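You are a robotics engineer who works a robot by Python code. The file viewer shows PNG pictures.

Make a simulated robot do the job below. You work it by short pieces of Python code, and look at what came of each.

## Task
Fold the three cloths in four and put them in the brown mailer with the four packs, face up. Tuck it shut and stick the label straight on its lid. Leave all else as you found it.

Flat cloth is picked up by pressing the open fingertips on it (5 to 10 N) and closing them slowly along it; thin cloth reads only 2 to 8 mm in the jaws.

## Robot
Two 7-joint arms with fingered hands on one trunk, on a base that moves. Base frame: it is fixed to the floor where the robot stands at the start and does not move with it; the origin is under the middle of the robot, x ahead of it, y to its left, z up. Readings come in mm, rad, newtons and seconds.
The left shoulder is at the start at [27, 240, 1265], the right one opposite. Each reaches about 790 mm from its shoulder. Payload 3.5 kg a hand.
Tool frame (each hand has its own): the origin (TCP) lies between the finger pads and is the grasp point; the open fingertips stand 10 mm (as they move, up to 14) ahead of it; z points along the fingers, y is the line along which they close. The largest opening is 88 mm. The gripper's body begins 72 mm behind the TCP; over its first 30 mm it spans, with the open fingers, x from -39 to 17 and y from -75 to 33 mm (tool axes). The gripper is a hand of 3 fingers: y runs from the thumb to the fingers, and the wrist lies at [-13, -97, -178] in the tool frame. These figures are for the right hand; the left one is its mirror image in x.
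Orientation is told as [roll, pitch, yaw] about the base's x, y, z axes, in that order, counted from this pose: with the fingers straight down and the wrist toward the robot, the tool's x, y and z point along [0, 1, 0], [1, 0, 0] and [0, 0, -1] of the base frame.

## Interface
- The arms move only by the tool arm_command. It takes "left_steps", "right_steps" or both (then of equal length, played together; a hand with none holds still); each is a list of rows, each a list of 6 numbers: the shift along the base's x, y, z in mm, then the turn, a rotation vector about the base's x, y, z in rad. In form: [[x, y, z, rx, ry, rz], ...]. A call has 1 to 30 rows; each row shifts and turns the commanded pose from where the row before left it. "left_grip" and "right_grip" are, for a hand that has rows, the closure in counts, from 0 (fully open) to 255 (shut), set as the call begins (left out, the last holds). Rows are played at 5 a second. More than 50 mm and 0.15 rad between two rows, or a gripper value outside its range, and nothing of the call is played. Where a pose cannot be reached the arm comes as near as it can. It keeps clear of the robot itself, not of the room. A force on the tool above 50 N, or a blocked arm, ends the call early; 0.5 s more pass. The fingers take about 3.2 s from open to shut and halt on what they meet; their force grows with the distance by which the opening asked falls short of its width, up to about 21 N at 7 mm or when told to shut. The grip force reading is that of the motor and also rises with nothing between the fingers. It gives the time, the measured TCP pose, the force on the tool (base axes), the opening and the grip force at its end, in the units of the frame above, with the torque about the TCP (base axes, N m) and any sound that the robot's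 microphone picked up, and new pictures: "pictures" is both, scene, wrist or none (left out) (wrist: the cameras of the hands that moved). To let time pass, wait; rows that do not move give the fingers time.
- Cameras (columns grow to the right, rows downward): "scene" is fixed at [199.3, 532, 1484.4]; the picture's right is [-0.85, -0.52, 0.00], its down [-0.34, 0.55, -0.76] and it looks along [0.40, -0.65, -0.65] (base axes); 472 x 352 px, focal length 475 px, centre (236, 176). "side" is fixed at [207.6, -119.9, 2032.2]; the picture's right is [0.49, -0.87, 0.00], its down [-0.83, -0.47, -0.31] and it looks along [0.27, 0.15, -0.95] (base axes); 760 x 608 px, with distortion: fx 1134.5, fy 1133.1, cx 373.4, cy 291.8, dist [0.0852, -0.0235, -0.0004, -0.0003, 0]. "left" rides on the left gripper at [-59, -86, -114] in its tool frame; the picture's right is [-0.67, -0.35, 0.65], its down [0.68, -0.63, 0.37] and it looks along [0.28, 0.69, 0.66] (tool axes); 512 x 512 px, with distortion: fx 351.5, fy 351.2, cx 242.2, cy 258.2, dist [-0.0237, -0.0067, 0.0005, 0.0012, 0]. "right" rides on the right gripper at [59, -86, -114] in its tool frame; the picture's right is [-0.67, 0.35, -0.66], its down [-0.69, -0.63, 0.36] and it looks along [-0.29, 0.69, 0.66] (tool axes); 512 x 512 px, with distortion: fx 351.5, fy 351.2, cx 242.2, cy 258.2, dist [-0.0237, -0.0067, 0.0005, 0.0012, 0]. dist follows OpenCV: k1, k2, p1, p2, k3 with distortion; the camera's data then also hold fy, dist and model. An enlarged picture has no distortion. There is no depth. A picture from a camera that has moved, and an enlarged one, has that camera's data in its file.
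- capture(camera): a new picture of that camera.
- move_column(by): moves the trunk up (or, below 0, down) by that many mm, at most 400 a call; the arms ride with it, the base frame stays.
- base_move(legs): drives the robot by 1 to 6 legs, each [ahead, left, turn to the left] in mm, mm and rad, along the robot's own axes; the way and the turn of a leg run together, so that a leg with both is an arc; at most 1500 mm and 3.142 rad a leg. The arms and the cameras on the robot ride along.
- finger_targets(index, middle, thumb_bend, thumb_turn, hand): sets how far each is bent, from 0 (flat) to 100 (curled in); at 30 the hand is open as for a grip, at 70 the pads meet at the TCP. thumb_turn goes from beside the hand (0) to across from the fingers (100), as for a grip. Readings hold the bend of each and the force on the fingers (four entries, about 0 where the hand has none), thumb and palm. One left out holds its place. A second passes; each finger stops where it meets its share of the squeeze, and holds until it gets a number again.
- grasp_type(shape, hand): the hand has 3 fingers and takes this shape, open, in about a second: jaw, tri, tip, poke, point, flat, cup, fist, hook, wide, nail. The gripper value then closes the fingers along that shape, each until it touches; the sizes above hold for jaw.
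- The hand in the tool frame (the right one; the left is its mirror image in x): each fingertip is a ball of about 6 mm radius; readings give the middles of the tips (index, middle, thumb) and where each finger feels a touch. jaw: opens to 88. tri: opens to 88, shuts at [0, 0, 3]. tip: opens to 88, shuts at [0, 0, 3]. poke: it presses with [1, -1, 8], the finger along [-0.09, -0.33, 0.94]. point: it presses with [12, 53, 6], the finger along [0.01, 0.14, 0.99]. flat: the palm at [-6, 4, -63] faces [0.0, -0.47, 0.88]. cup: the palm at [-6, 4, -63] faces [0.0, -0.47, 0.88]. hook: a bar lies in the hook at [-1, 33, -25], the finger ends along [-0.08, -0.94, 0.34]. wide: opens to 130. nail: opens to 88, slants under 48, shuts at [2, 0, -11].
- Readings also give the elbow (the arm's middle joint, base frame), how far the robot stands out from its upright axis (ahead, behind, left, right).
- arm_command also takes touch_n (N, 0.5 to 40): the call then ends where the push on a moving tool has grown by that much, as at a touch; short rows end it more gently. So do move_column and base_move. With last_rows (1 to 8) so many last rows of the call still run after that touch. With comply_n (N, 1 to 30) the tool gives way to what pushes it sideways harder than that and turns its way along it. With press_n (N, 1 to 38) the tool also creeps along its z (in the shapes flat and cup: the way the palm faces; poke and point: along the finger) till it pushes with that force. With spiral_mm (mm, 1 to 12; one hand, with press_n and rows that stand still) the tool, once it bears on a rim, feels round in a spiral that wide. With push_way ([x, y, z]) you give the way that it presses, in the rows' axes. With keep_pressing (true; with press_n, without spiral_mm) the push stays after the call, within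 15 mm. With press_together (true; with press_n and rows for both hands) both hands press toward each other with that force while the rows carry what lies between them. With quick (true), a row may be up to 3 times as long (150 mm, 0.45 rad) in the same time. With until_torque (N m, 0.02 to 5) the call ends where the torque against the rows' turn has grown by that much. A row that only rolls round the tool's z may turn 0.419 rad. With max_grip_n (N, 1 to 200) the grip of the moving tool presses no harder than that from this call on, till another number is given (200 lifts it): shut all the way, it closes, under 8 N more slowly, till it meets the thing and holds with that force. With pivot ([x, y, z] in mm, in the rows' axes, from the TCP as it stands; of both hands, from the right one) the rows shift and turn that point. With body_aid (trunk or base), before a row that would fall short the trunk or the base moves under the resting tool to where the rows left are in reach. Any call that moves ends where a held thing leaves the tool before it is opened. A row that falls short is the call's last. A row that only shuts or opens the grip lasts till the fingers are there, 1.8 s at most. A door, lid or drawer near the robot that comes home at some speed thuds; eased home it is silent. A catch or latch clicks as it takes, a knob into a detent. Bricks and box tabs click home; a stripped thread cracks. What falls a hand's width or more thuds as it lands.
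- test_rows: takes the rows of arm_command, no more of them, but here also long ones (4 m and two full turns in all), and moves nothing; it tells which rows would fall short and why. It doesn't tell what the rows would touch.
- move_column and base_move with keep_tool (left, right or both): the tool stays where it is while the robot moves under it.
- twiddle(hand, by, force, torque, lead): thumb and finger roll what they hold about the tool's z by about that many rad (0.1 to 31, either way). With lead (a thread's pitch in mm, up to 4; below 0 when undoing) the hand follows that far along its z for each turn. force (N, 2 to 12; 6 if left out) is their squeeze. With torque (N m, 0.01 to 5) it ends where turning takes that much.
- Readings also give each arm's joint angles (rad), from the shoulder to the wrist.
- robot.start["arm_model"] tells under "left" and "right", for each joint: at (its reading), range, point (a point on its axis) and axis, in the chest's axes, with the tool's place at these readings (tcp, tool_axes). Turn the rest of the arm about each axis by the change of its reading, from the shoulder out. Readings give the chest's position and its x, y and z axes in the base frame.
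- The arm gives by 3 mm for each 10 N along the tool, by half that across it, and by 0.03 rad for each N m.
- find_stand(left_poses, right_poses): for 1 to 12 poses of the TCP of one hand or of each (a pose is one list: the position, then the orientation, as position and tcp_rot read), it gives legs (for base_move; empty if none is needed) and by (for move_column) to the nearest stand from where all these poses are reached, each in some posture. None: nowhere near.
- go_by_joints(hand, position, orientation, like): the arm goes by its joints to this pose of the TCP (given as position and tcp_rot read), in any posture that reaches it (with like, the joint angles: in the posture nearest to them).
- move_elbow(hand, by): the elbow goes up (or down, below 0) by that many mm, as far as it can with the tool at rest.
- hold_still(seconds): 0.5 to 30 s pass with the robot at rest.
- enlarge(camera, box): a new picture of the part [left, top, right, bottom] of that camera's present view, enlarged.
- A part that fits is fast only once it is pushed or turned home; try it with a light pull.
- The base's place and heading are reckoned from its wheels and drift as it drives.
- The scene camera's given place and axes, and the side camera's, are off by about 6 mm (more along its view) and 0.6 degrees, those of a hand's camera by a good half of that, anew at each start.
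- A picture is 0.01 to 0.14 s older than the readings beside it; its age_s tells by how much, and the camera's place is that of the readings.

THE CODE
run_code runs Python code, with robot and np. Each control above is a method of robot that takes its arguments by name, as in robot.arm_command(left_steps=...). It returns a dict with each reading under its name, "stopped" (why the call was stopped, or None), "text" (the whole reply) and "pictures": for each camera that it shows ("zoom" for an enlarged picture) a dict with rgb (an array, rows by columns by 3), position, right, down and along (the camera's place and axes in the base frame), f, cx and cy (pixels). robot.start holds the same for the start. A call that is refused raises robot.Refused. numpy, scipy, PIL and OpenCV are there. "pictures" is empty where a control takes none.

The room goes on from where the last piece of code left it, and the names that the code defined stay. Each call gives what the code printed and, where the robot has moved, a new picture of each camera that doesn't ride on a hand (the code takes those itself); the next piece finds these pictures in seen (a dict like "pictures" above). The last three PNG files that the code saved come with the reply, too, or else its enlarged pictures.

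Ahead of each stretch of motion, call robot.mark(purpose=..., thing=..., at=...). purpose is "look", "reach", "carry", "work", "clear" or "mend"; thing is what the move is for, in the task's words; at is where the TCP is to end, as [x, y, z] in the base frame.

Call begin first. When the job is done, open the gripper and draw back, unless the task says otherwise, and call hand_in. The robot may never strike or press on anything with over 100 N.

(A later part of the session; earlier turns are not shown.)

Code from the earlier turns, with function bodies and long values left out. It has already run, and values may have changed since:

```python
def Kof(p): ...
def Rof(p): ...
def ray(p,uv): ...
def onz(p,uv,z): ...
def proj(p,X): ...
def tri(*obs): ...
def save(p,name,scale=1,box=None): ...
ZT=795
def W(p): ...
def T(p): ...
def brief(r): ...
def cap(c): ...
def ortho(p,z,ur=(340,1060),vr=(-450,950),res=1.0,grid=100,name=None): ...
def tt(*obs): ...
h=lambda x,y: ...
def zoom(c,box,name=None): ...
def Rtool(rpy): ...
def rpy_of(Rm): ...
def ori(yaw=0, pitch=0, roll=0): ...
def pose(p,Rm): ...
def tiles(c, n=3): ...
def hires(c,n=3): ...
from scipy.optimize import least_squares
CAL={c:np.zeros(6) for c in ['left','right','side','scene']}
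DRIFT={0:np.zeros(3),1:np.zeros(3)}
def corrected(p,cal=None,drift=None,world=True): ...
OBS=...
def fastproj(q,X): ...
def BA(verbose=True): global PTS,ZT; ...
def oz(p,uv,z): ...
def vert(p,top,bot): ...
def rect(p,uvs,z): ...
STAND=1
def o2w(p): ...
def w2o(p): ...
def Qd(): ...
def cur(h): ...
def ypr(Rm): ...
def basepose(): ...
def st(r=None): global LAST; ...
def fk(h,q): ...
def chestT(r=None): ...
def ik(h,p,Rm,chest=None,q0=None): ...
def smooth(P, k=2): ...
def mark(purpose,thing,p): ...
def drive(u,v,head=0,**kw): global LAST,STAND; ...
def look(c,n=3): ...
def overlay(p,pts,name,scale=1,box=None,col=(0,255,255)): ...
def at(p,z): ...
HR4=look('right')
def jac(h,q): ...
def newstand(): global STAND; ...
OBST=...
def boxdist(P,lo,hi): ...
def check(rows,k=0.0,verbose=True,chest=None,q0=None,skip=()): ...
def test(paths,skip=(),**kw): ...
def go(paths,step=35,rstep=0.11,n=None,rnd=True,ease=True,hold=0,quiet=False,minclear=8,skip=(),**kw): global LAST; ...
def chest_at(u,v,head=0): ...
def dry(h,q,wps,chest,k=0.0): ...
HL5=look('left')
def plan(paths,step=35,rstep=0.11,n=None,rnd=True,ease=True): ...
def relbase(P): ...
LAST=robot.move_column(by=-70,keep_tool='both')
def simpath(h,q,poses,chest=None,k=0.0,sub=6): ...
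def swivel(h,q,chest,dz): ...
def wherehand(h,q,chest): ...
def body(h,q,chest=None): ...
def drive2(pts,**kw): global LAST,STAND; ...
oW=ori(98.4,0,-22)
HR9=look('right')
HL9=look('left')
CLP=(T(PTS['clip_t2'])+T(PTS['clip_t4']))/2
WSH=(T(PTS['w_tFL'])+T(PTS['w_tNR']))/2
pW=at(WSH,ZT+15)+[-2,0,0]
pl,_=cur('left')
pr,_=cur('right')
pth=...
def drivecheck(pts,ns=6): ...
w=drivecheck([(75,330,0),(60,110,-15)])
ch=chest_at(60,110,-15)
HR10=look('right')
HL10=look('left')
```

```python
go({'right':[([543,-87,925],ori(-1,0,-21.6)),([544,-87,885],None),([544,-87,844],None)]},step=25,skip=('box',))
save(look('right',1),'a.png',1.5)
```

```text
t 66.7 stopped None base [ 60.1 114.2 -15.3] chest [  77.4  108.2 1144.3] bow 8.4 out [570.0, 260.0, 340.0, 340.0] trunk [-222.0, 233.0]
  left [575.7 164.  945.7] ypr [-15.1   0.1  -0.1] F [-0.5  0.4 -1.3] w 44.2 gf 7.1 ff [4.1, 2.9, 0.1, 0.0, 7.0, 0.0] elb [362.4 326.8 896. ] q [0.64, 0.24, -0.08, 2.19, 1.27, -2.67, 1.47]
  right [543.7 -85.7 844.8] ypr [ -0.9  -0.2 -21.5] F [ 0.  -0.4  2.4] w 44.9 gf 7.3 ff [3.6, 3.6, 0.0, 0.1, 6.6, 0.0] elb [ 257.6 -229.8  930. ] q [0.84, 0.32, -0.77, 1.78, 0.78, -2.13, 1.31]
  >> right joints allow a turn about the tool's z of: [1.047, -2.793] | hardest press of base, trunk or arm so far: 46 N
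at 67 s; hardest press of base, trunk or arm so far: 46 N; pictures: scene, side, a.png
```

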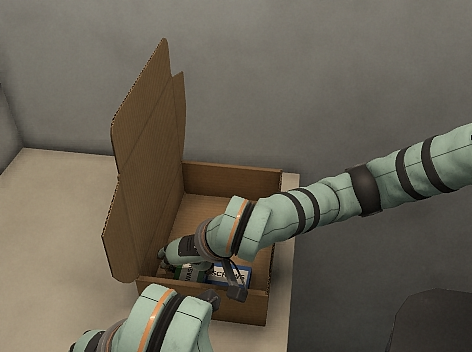

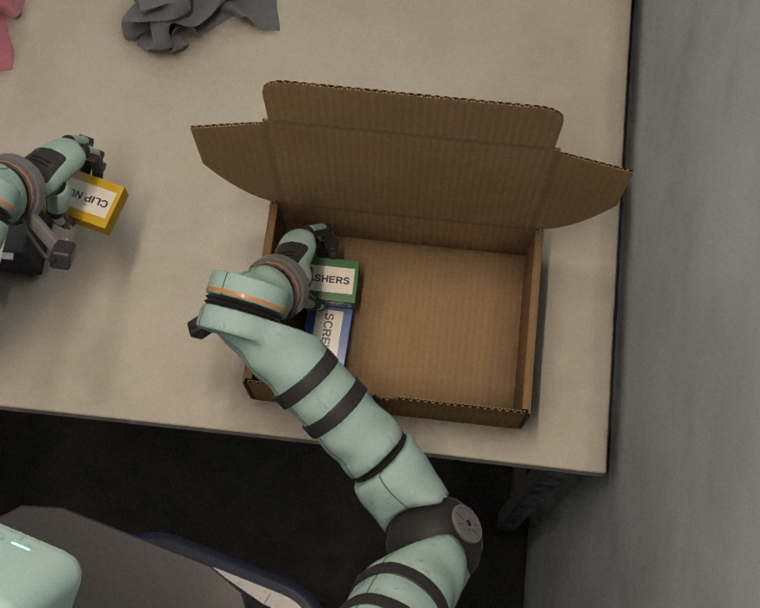

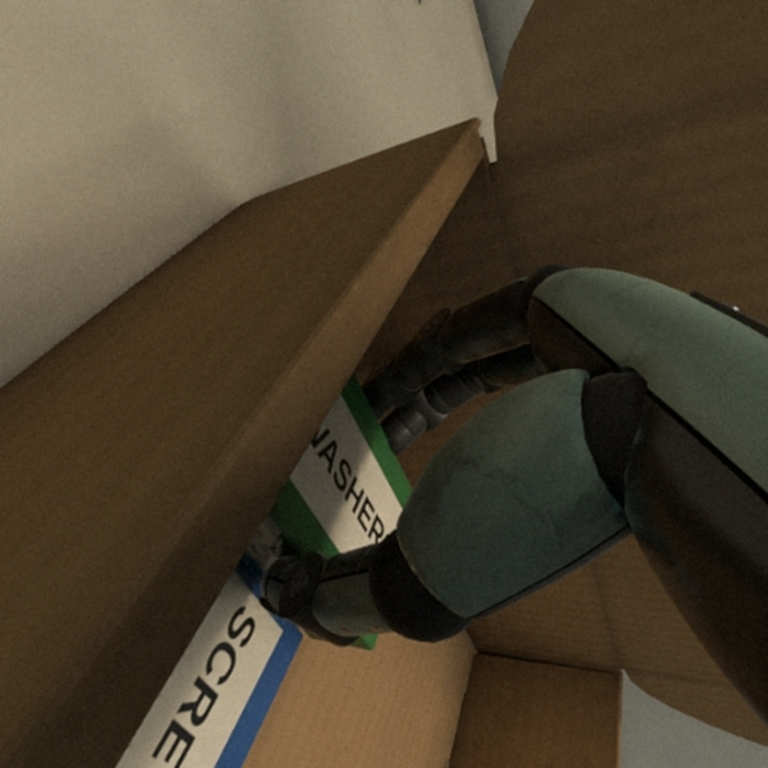

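```python
mark('clear','pack WASHERS',[505,-225,955])
go({'right':[(None,None)]},n=1,hold=2,right_grip=85,skip=('box',),quiet=True)
p,_=cur('right')
go({'right':[(at(p,905),None),([530,-130,950],None),([505,-228,955],ori(8))]},skip=('box',),quiet=True)
mark('carry','pack CLIP NUTS',[477,-96,842])
go({'left':[([500,60,955],ori(-70)),([477,-96,935],ori(-91)),([477,-96,890],None),([477,-96,842.5],None)]},step=32,skip=('box',))
save(look('left',1),'a.png',1.5)
```

```text
t 75.4 stopped None base [ 60.1 114.2 -15.3] chest [  76.7  107.1 1145.1] bow 8.4 out [580.0, 260.0, 310.0, 430.0] trunk [-222.0, 233.0]
  left [476.2 -96.8 843.1] ypr [-90.8  -0.   -0.1] F [-0.4 -0.1  2.7] w 44.6 gf 7.0 ff [3.4, 3.5, 0.0, 0.0, 7.1, 0.0] elb [409.4 267.1 946. ] q [0.94, 0.21, -0.75, 1.57, 1.33, -1.53, 0.22]
  right [ 504.5 -229.3  954.8] ypr [ 7.8 -0.1 -0.2] F [ 0.3 -1.1 -0.7] w 57.8 gf 0.0 ff [0.0, 0.1, 0.1, 0.0, 0.1, 0.1] elb [ 206.3 -302.3  936. ] q [0.7, 0.52, -0.04, 2.01, 1.46, -2.22, 0.92]
  >> left joints allow a turn about the tool's z of: [1.571, -1.396] | hardest press of base, trunk or arm so far: 46 N
at 75 s; hardest press of base, trunk or arm so far: 46 N; pictures: scene, side, a.png
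```

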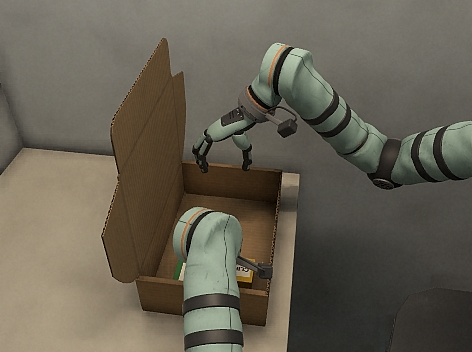

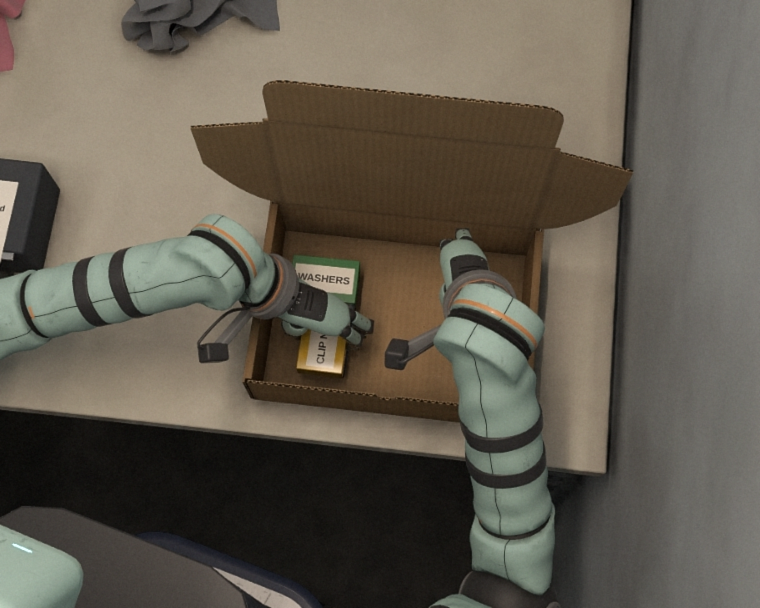

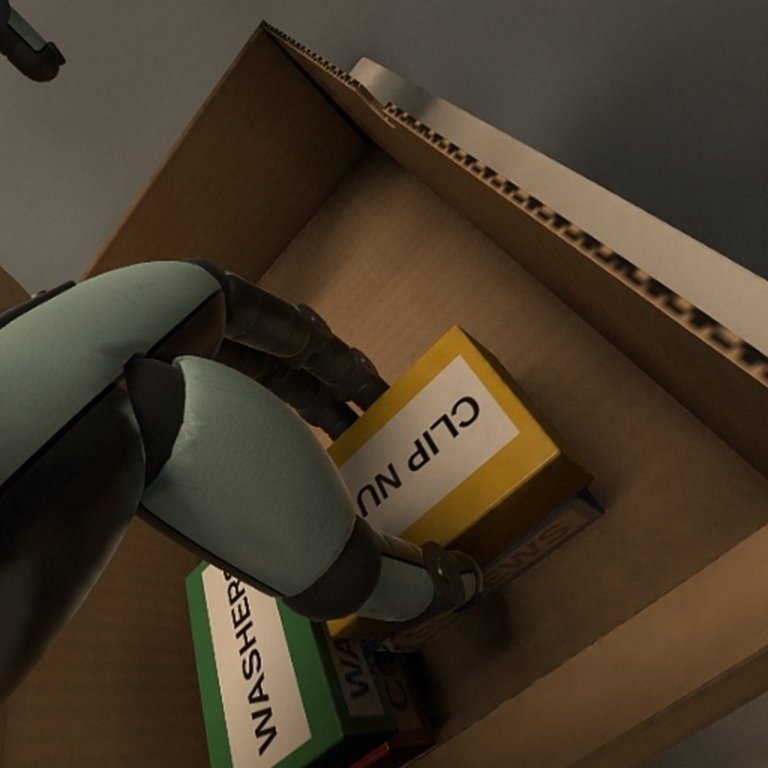

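```python
mark('clear','pack CLIP NUTS',[560,70,955])
go({'left':[(None,None)]},n=1,hold=2,left_grip=85,skip=('box',),quiet=True)
p,_=cur('left')
go({'left':[(at(p,915),None),([485,-50,955],None),([570,110,945],ori(-35))],'right':[([505,-229,955],None),([505,-229,955],None),([500,-140,950],ori(0))]},skip=('box',),step=40,rstep=.12)
SL=(140,355,20)
w=drivecheck([(70,320,3),SL])
ch=chest_at(*SL);wherehand('right',LAST['right_joint angles'],ch);wherehand('left',LAST['left_joint angles'],ch)
qR=dry('right',LAST['right_joint angles'],[([780,515,880],ori(35)),([786,522,818],ori(35))],ch)
qL=dry('left',LAST['left_joint angles'],[([754,610,880],ori(-20)),([754,610,830],ori(-20))],ch)
dry('right',qR,[([720,420,1130],ori(10,30)),([560,420,1110],ori(10,30)),([740,420,960],ori(10)),([600,420,820],ori(10))],ch)
dry('left',qL,[([720,690,1130],ori(0,30)),([560,690,1110],ori(0,30)),([740,690,960],ori(0)),([600,690,820],ori(0))],ch);
```

```text
t 80.6 stopped None base [ 60.1 114.2 -15.3] chest [  77.5  108.  1144.6] bow 8.4 out [550.0, 260.0, 480.0, 390.0] trunk [-222.0, 233.0]
  left [569.6 110.8 944.9] ypr [-35.2  -0.1   0.1] F [0.7 0.3 0.4] w 58.7 gf 0.1 ff [0.1, 0.0, 0.0, 0.1, 0.0, 0.1] elb [433.8 427.7 998. ] q [0.87, 0.76, -0.53, 2.12, 1.38, -1.94, 1.33]
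  right [ 500.4 -139.   950.5] ypr [-0.1 -0.1  0. ] F [-0.1 -0.6 -1.4] w 57.8 gf 0.0 ff [0.1, 0.1, 0.0, 0.1, 0.0, 0.1] elb [ 231.8 -266.5  928. ] q [0.75, 0.4, -0.28, 2.12, 1.35, -2.39, 1.37]
  >> left joints allow a turn about the tool's z of: [2.269, -1.047] | right joints allow a turn about the tool's z of: [0.349, -2.269] | hardest press of base, trunk or arm so far: 46 N
drive {'wallL': (-52, 'left', 'upper'), 'disp': (34, 'left', 'tcp'), 'box': (16, 'right', 'upper'), 'lid': (9, 'right', 'fing'), 'wingL': (-2, 'right', 'fing')}
    right tcp [643.8 402.3 952.3] ypr [35.3 -0.   0. ] elbow [501.5 144.3 928. ]
    left tcp [556.5 646.2 946.8] ypr [ 0.1 -0.   0.2] elbow [265.  826.6 997.3]
  right {'disp': (26, 'upper')} elbows [[535.0, 232.0, 983.0], [527.0, 239.0, 974.0]] err 0.3 lim {}
  left {'wallL': (-52, 'upper')} elbows [[386.0, 706.0, 1026.0], [383.0, 695.0, 1011.0]] err 0.2 lim {}
  right {'table': (-7, 'upper'), 'disp': (-7, 'upper')} elbows [[529.0, 246.0, 981.0], [405.0, 336.0, 932.0], [487.0, 258.0, 939.0], [365.0, 188.0, 852.0]] err 0.1 lim {2: np.float64(0.1), 4: np.float64(0.07), 6: np.float64(0.03)}
  left {'wallL': (-52, 'upper')} elbows [[343.0, 796.0, 1056.0], [238.0, 855.0, 1023.0], [374.0, 754.0, 1052.0], [238.0, 801.0, 947.0]] err 0.1 lim {}
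at 81 s; hardest press of base, trunk or arm so far: 46 N; pictures: scene, side
```

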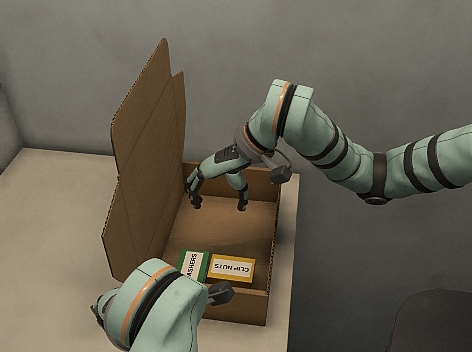

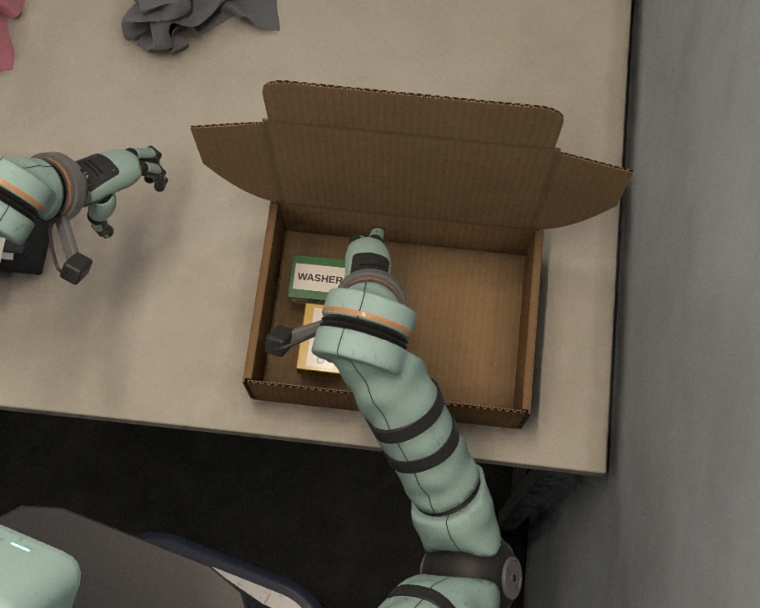

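```python
mark('reach','purple cloth',[780,560,830])
LAST=robot.move_elbow(hand='left',by=-112);st()
w=drivecheck([(45,320,0),SL])
ch=chest_at(*SL);wherehand('right',LAST['right_joint angles'],ch);wherehand('left',LAST['left_joint angles'],ch)
```

```text
t 81.9 stopped None base [ 60.1 114.2 -15.3] chest [  77.   107.6 1144.9] bow 8.4 out [550.0, 260.0, 320.0, 390.0] trunk [-222.0, 233.0]
  left [569.4 110.5 944.6] ypr [-35.2  -0.1  -0. ] F [0.  0.8 0.6] w 58.7 gf 0.1 ff [0.0, 0.0, 0.1, 0.0, 0.0, 0.0] elb [364.7 299.6 899. ] q [0.69, 0.16, -0.09, 2.1, 1.27, -2.49, 1.1]
  right [ 500.2 -139.3  950.4] ypr [-0.1 -0.   0.1] F [ 0.  -0.4 -1.4] w 57.8 gf 0.0 ff [0.0, 0.0, 0.1, 0.0, 0.0, 0.0] elb [ 231.8 -266.5  929. ] q [0.75, 0.4, -0.28, 2.12, 1.35, -2.39, 1.37]
  >> hardest press of base, trunk or arm so far: 46 N
drive {'wallL': (34, 'left', 'upper'), 'table': (42, 'left', 'upper'), 'disp': (33, 'left', 'tcp'), 'box': (23, 'right', 'upper'), 'lid': (21, 'right', 'fing'), 'wingL': (15, 'right', 'fing')}
    right tcp [644.2 401.3 952. ] ypr [35.2 -0.   0. ] elbow [501.  143.5 927.9]
    left tcp [556.6 645.  946.5] ypr [ 0.  -0.1 -0. ] elbow [282.9 681.6 899.3]
at 82 s; hardest press of base, trunk or arm so far: 46 N; pictures: scene, side
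```

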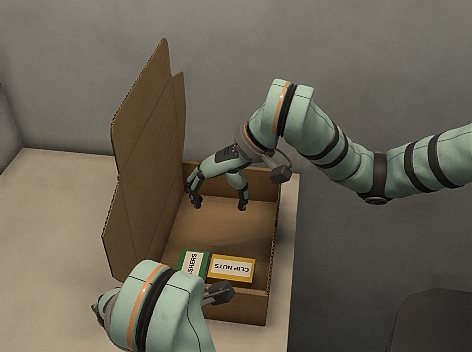

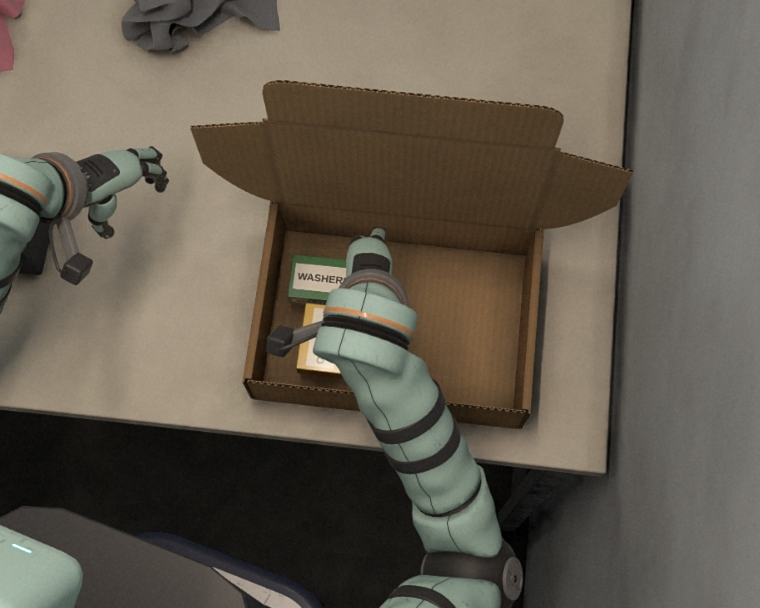

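```python
SL=(138,350,19)
pts=[(35,310,-4),SL]
w=drivecheck(pts,10)
if w>18:
    drive2(pts)
    HL11=look('left');HR11=look('right');overlay(HL11,{k:PTS[k] for k in PTS if k[:4] in('purp','pink','tabB','lab_')},'a.png');overlay(HR11,{k:PTS[k] for k in PTS if k[:4] in('purp','pink','tabB','lab_')},'b.png')
```

```text
drive {'wallL': (42, 'left', 'upper'), 'table': (41, 'left', 'upper'), 'disp': (33, 'left', 'tcp'), 'box': (16, 'right', 'upper'), 'lid': (28, 'right', 'fing'), 'wingL': (25, 'right', 'fing')}
at 82 s; hardest press of base, trunk or arm so far: 46 N; pictures: none, as the robot has not moved
```

```python
for pts in [[(30,345,0),SL],[(35,345,5),SL],[(25,340,8),SL]]:
    w=drivecheck(pts,10)
    if w>21: break
if w>21:
    drive2(pts)
    HL11=look('left');HR11=look('right');overlay(HL11,{k:PTS[k] for k in PTS if k[:4] in('purp','pink','tabB','lab_')},'a.png');overlay(HR11,{k:PTS[k] for k in PTS if k[:4] in('purp','pink','tabB','lab_')},'b.png')
```

```text
drive {'wallL': (42, 'left', 'upper'), 'table': (41, 'left', 'upper'), 'disp': (33, 'left', 'tcp'), 'box': (34, 'right', 'tcp'), 'lid': (27, 'right', 'fing'), 'wingL': (22, 'right', 'fing')}
t 85.2 stopped None base [139.7 348.5  18.2] chest [ 156.1  356.9 1144.8] bow 8.5 out [550.0, 250.0, 320.0, 390.0] trunk [-222.0, 233.0]
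  left [565.5 630.7 944.2] ypr [-1.8 -0.1  0.1] F [-0.8  1.4  0.1] w 58.7 gf 0.0 ff [0.0, 0.0, 0.1, 0.1, 0.0, 0.0] elb [289.8 675.1 900. ] q [0.69, 0.16, -0.09, 2.1, 1.27, -2.49, 1.1]
  right [645.3 384.2 949.9] ypr [33.4 -0.1  0.1] F [-2.3  0.4 -2.3] w 57.8 gf 0.0 ff [0.0, 0.1, 0.0, 0.0, 0.0, 0.0] elb [490.3 130.1 929. ] q [0.75, 0.4, -0.28, 2.12, 1.35, -2.39, 1.37]
  >> hardest press of base, trunk or arm so far: 46 N
at 85 s; hardest press of base, trunk or arm so far: 46 N; pictures: scene, side, a.png, b.png
```

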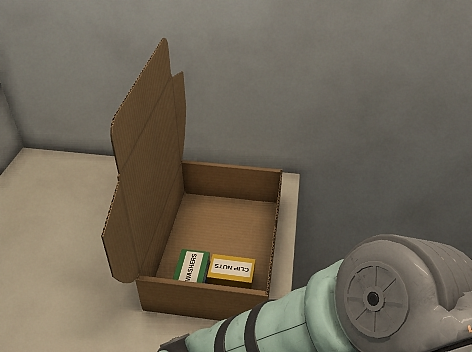

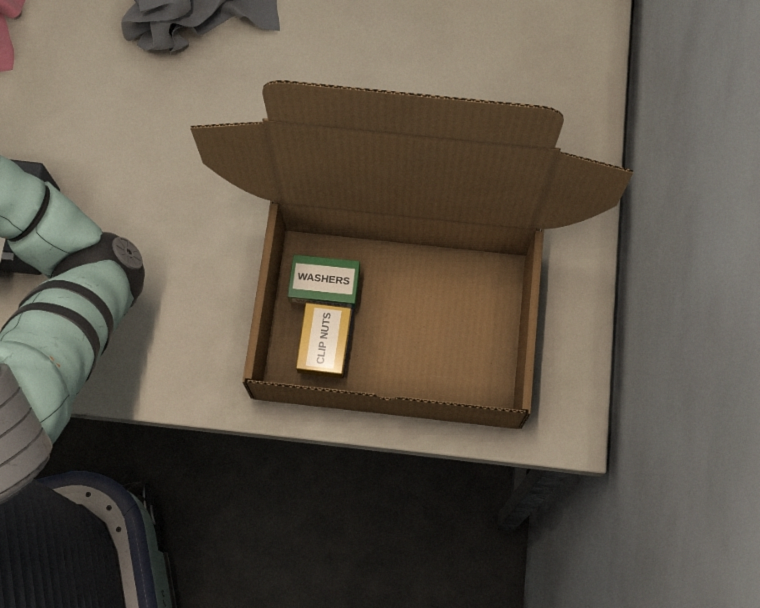

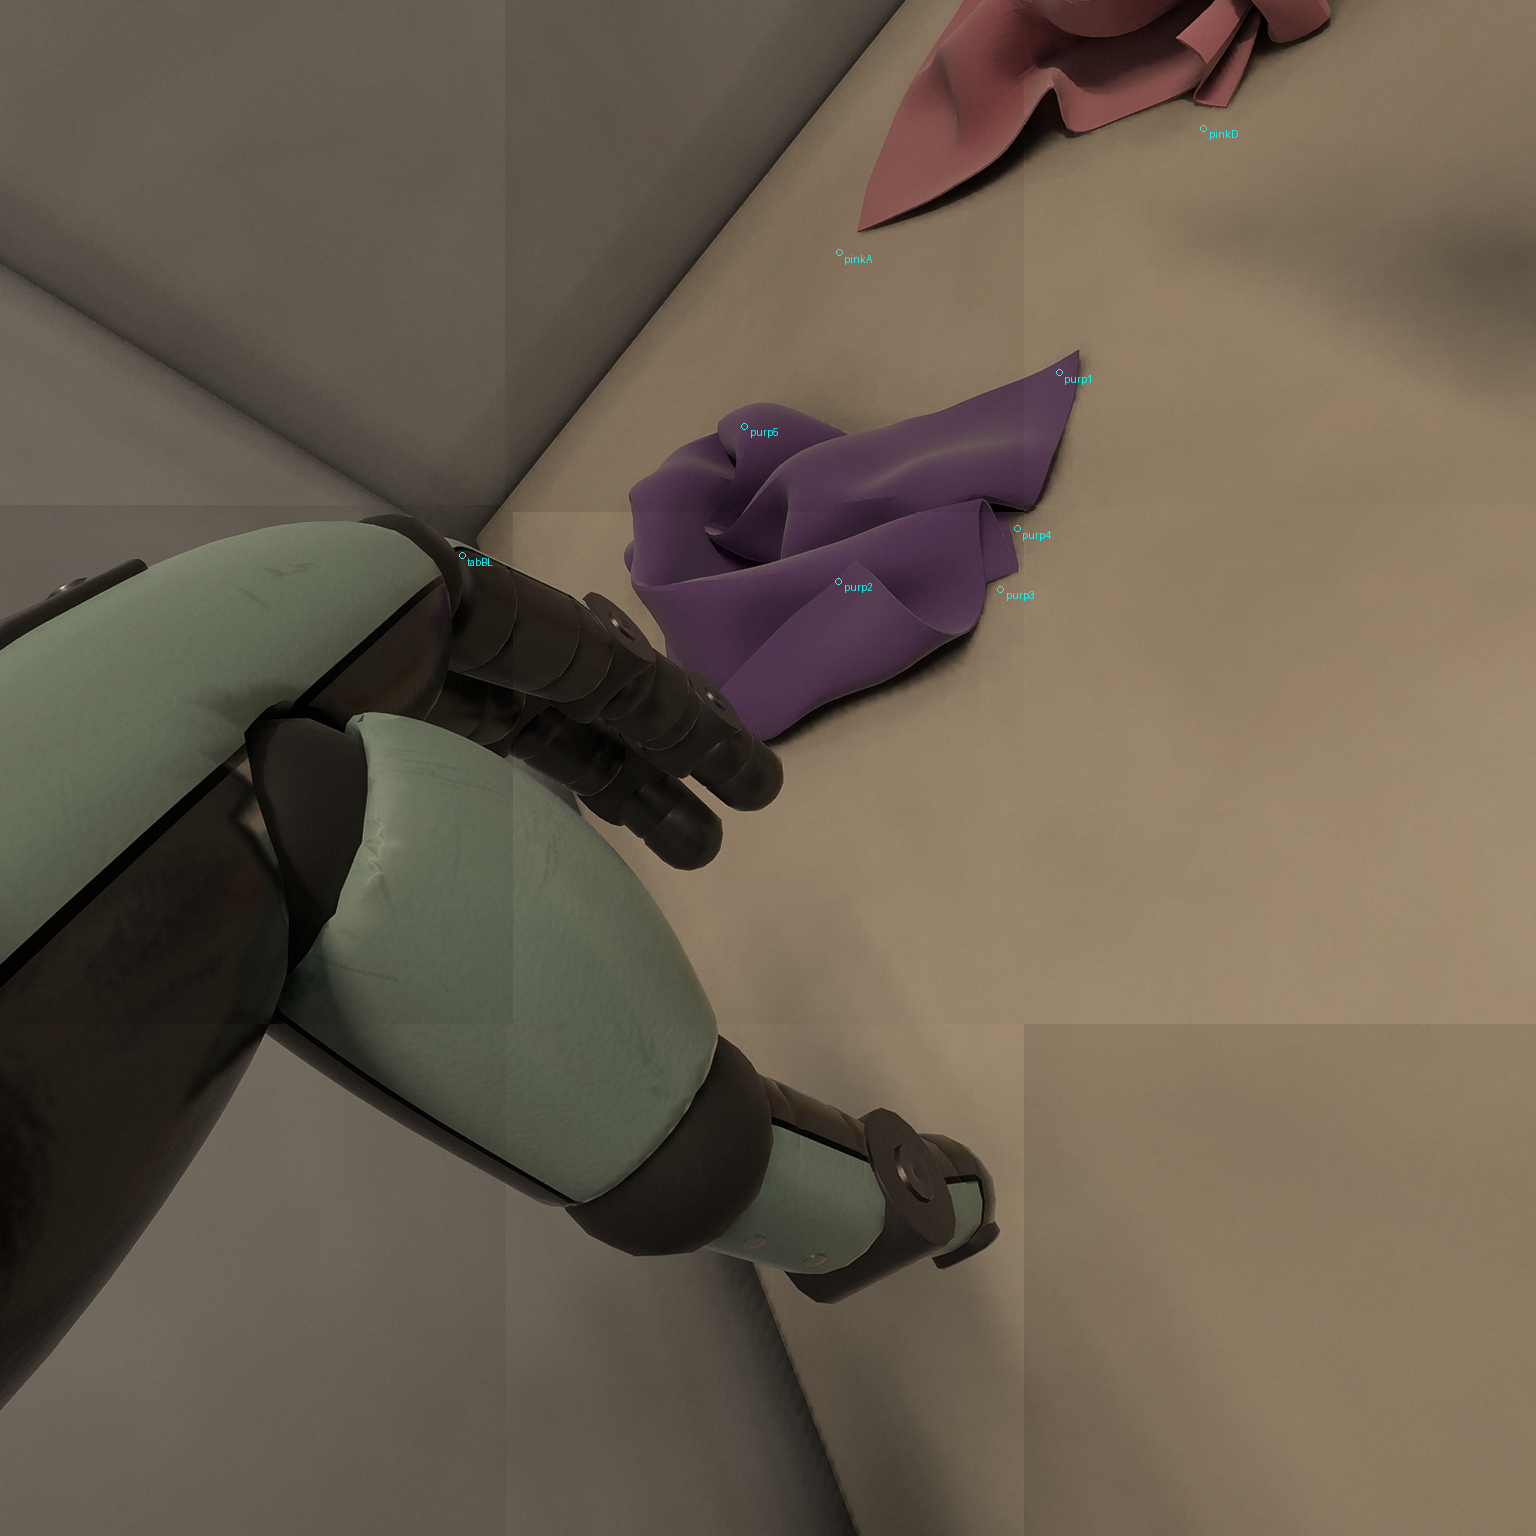

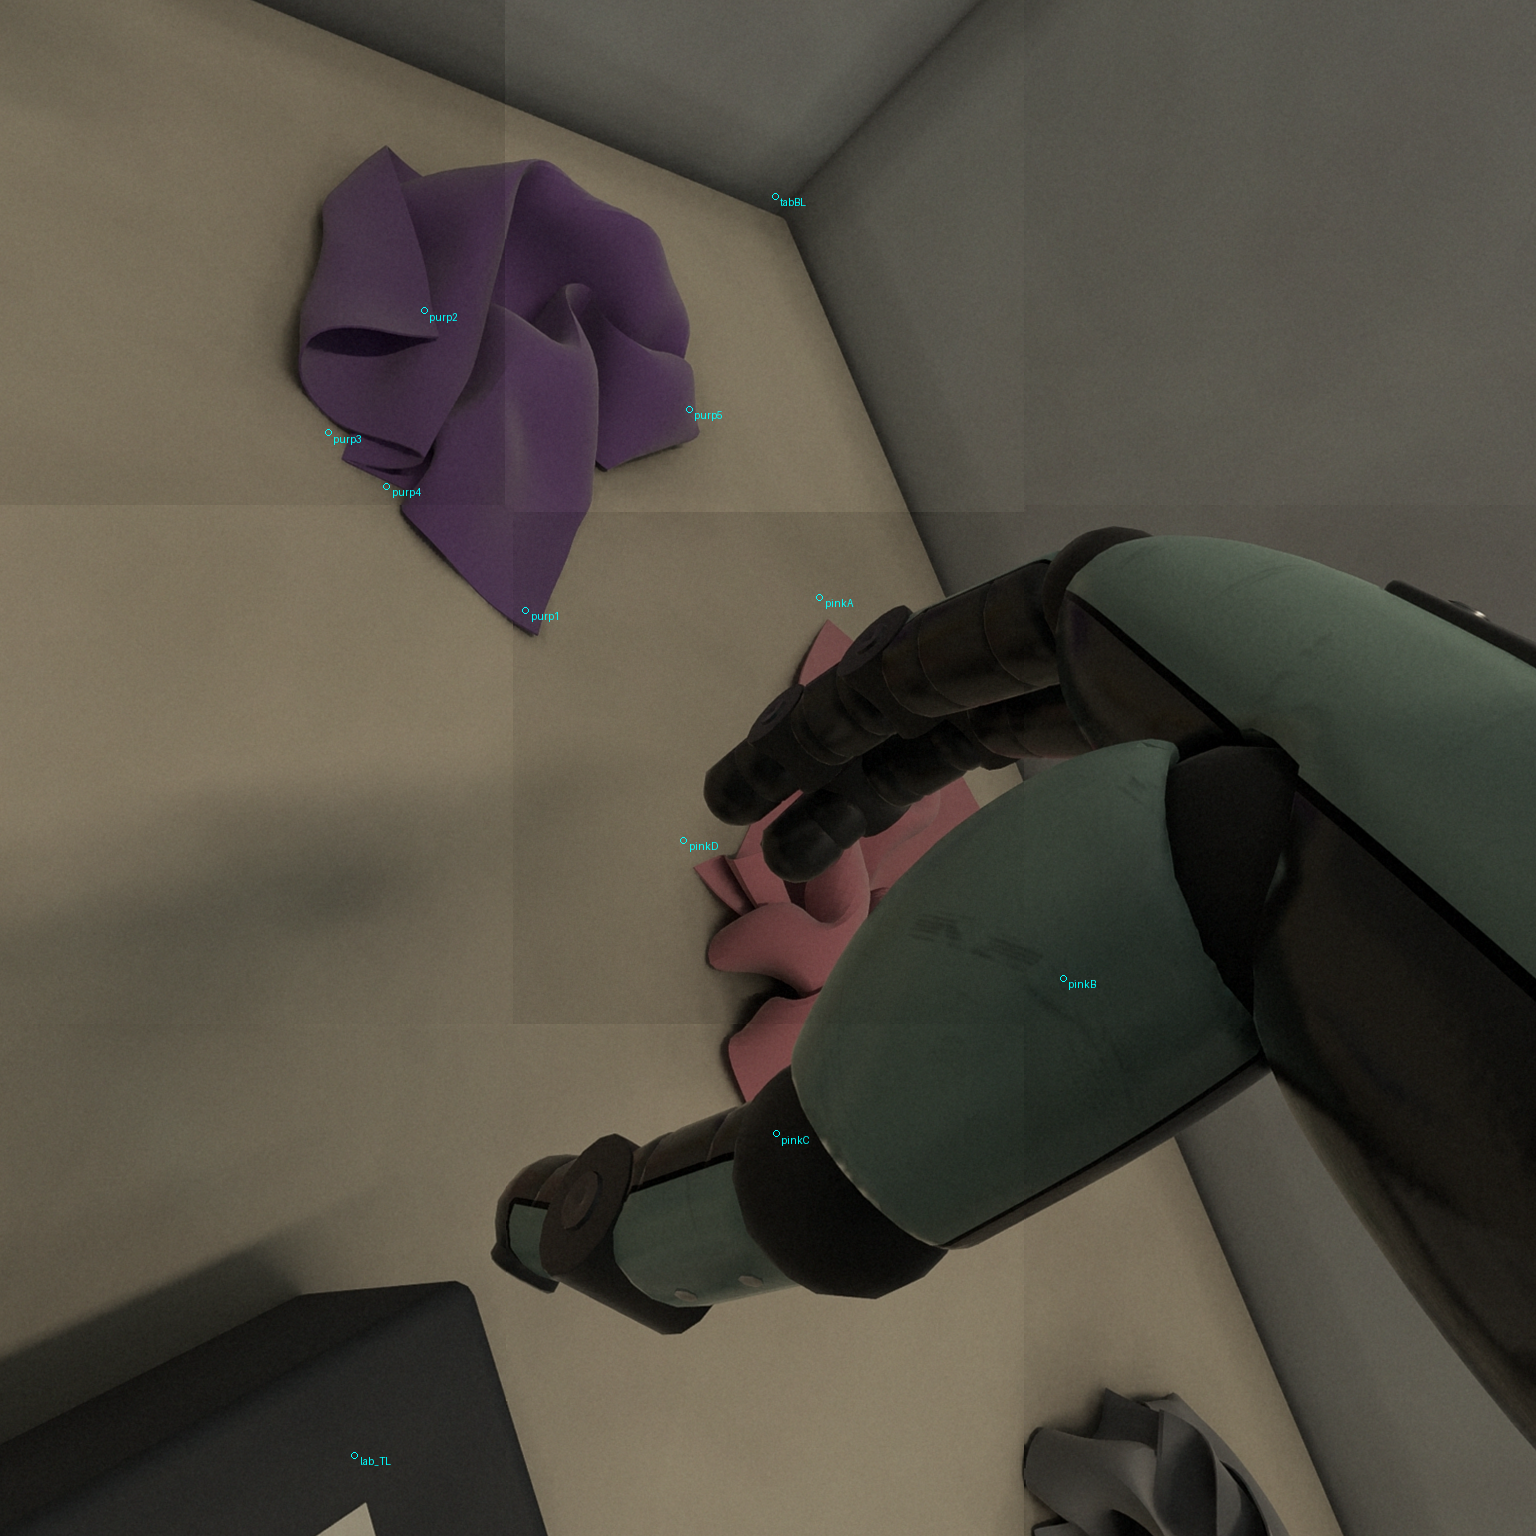

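```python
def localize(obs):
    k=STAND;d0=DRIFT[k].copy()
    def f(d):
        dr=dict(DRIFT);dr[k]=d
        return np.concatenate([(fastproj(corrected(p,CAL,dr),PTS[n])-uv)/2 for p,n,uv in obs]+[(d-d0)/[15,15,.03]])
    s_=least_squares(f,d0,x_scale=[1,1,.002],loss='soft_l1');DRIFT[k]=s_.x
    print('drift',s_.x[:2],round(np.degrees(s_.x[2]),2),'res',np.linalg.norm(s_.fun[:-3].reshape(-1,2),axis=1)*2,'base',np.array(basepose()))
localize([(HL11,'pinkA',(858,232)),(HL11,'purp1',(1079,350)),(HL11,'purp3',(1018,572)),(HL11,'tabBL',(477,538)),(HL11,'purp2',(856,560)),
          (HR11,'purp1',(538,635)),(HR11,'purp3',(342,459)),(HR11,'lab_TL',(366,1503)),(HR11,'tabBL',(784,218)),(HR11,'pinkD',(694,867)),(HR11,'purp2',(437,338))])
def t2(*obs):
    X,e=tri(*[(corrected(p),uv) for p,uv in obs]);print(T(X),e);return T(X)
cL=corrected(HL11);cR=corrected(HR11)
print('P1 edges',oz(cR,(538,635),ZT+2),oz(cR,(401,510),ZT+2),oz(cR,(590,505),ZT+2))
t2((HL11,(856,560)),(HR11,(437,338)));t2((HL11,(950,634)),(HR11,(310,343)));t2((HL11,(984,501)),(HR11,(427,460)));t2((HL11,(705,530)),(HR11,(572,285)))
t2((HL5,(138,1485)),(HR11,(387,146)))
save(zoom('left',[215,130,375,290]),'a.png',2);save(zoom('right',[80,40,250,210]),'b.png',2)
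ortho(cR,ZT,ur=(680,950),vr=(480,760),res=0.3,grid=20,name='c.png');
```

```text
drift [2.5 1.5] 0.56 res [2.9 1.2 5.5 3.8 1.9 0.9 1.4 6.  3.8 1.1 2.7] base [140.3 351.3  18.7]
P1 edges [766.2 508.6 807.4] [731.8 553.3 807.4] [811.3 559.1 807.4]
[753.  604.6 827.3] [0.1, 0.1]
[711.2 600.8 817.7] [2.2, 2.2]
[738.8 564.4 817.8] [0.8, 0.8]
[820.3 636.6 833.4] [1.9, 1.9]
[766.1 688.5 822. ] [0.9, 0.9]
at 85 s; hardest press of base, trunk or arm so far: 46 N; pictures: a.png, b.png, c.png
```

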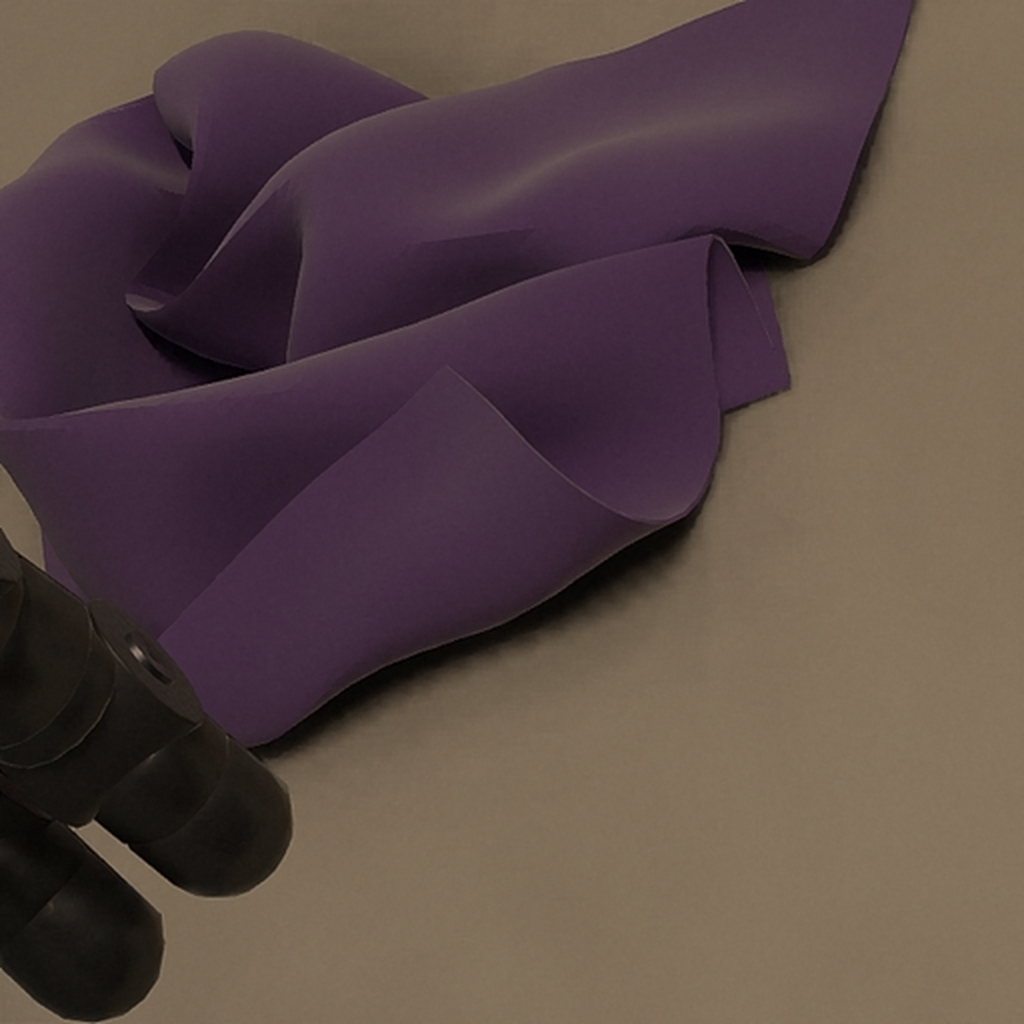

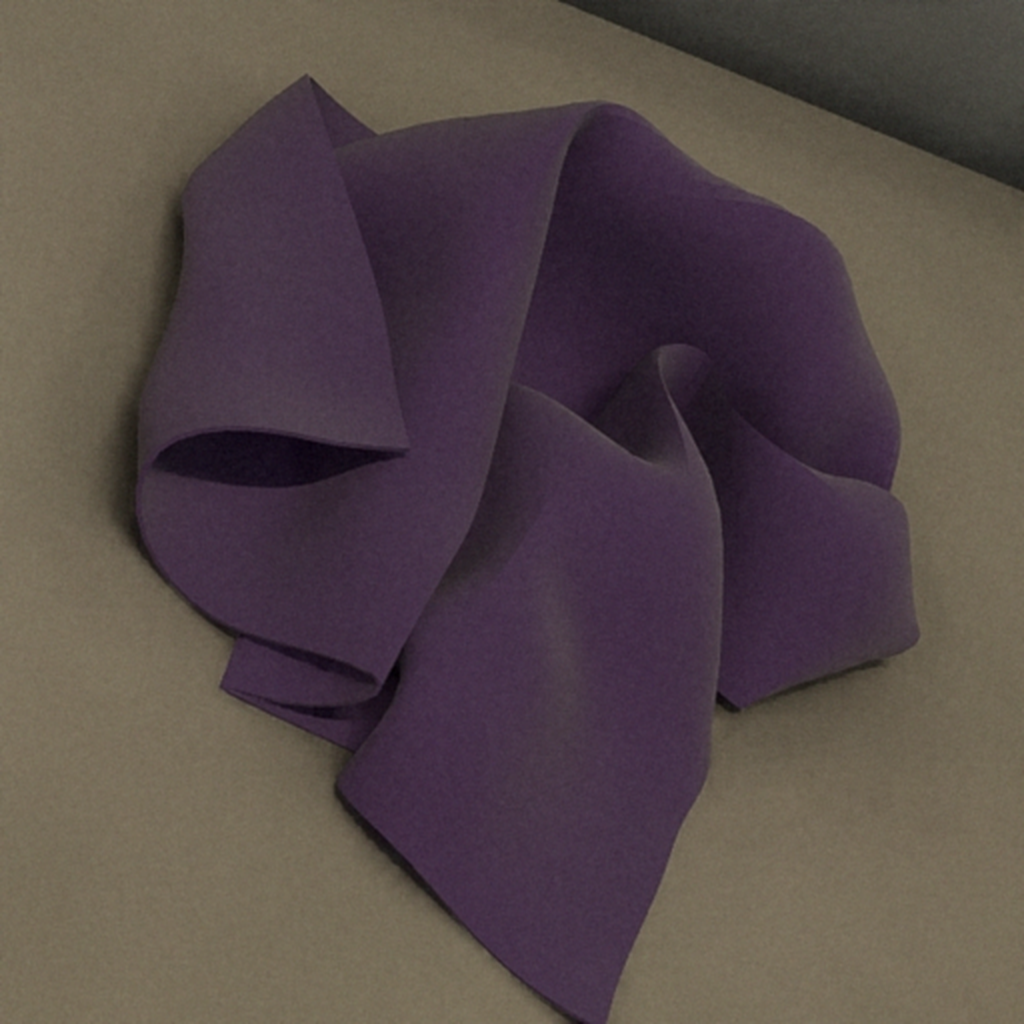

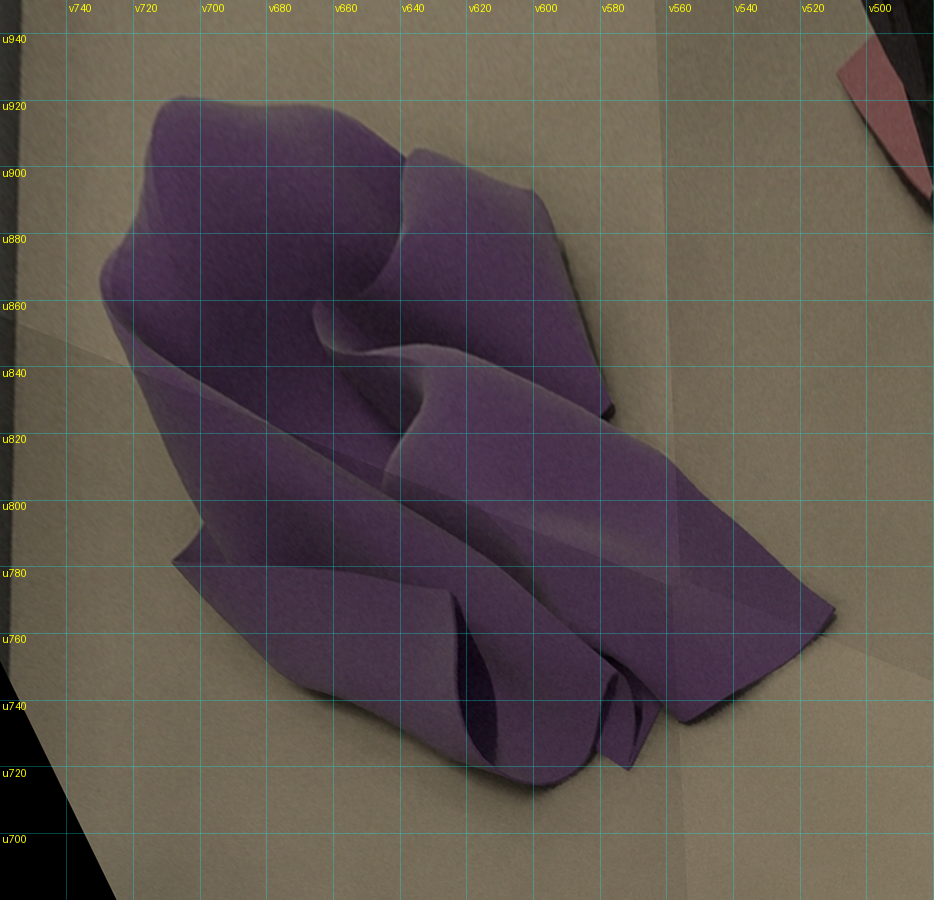

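```python
save(zoom('right',[125,140,210,225]),'a.png',2);save(zoom('left',[295,100,380,185]),'b.png',2)
save(HR4,'c.png',3,(270,0,600,260))
```

```text
at 85 s; hardest press of base, trunk or arm so far: 46 N; pictures: a.png, b.png, c.png
```

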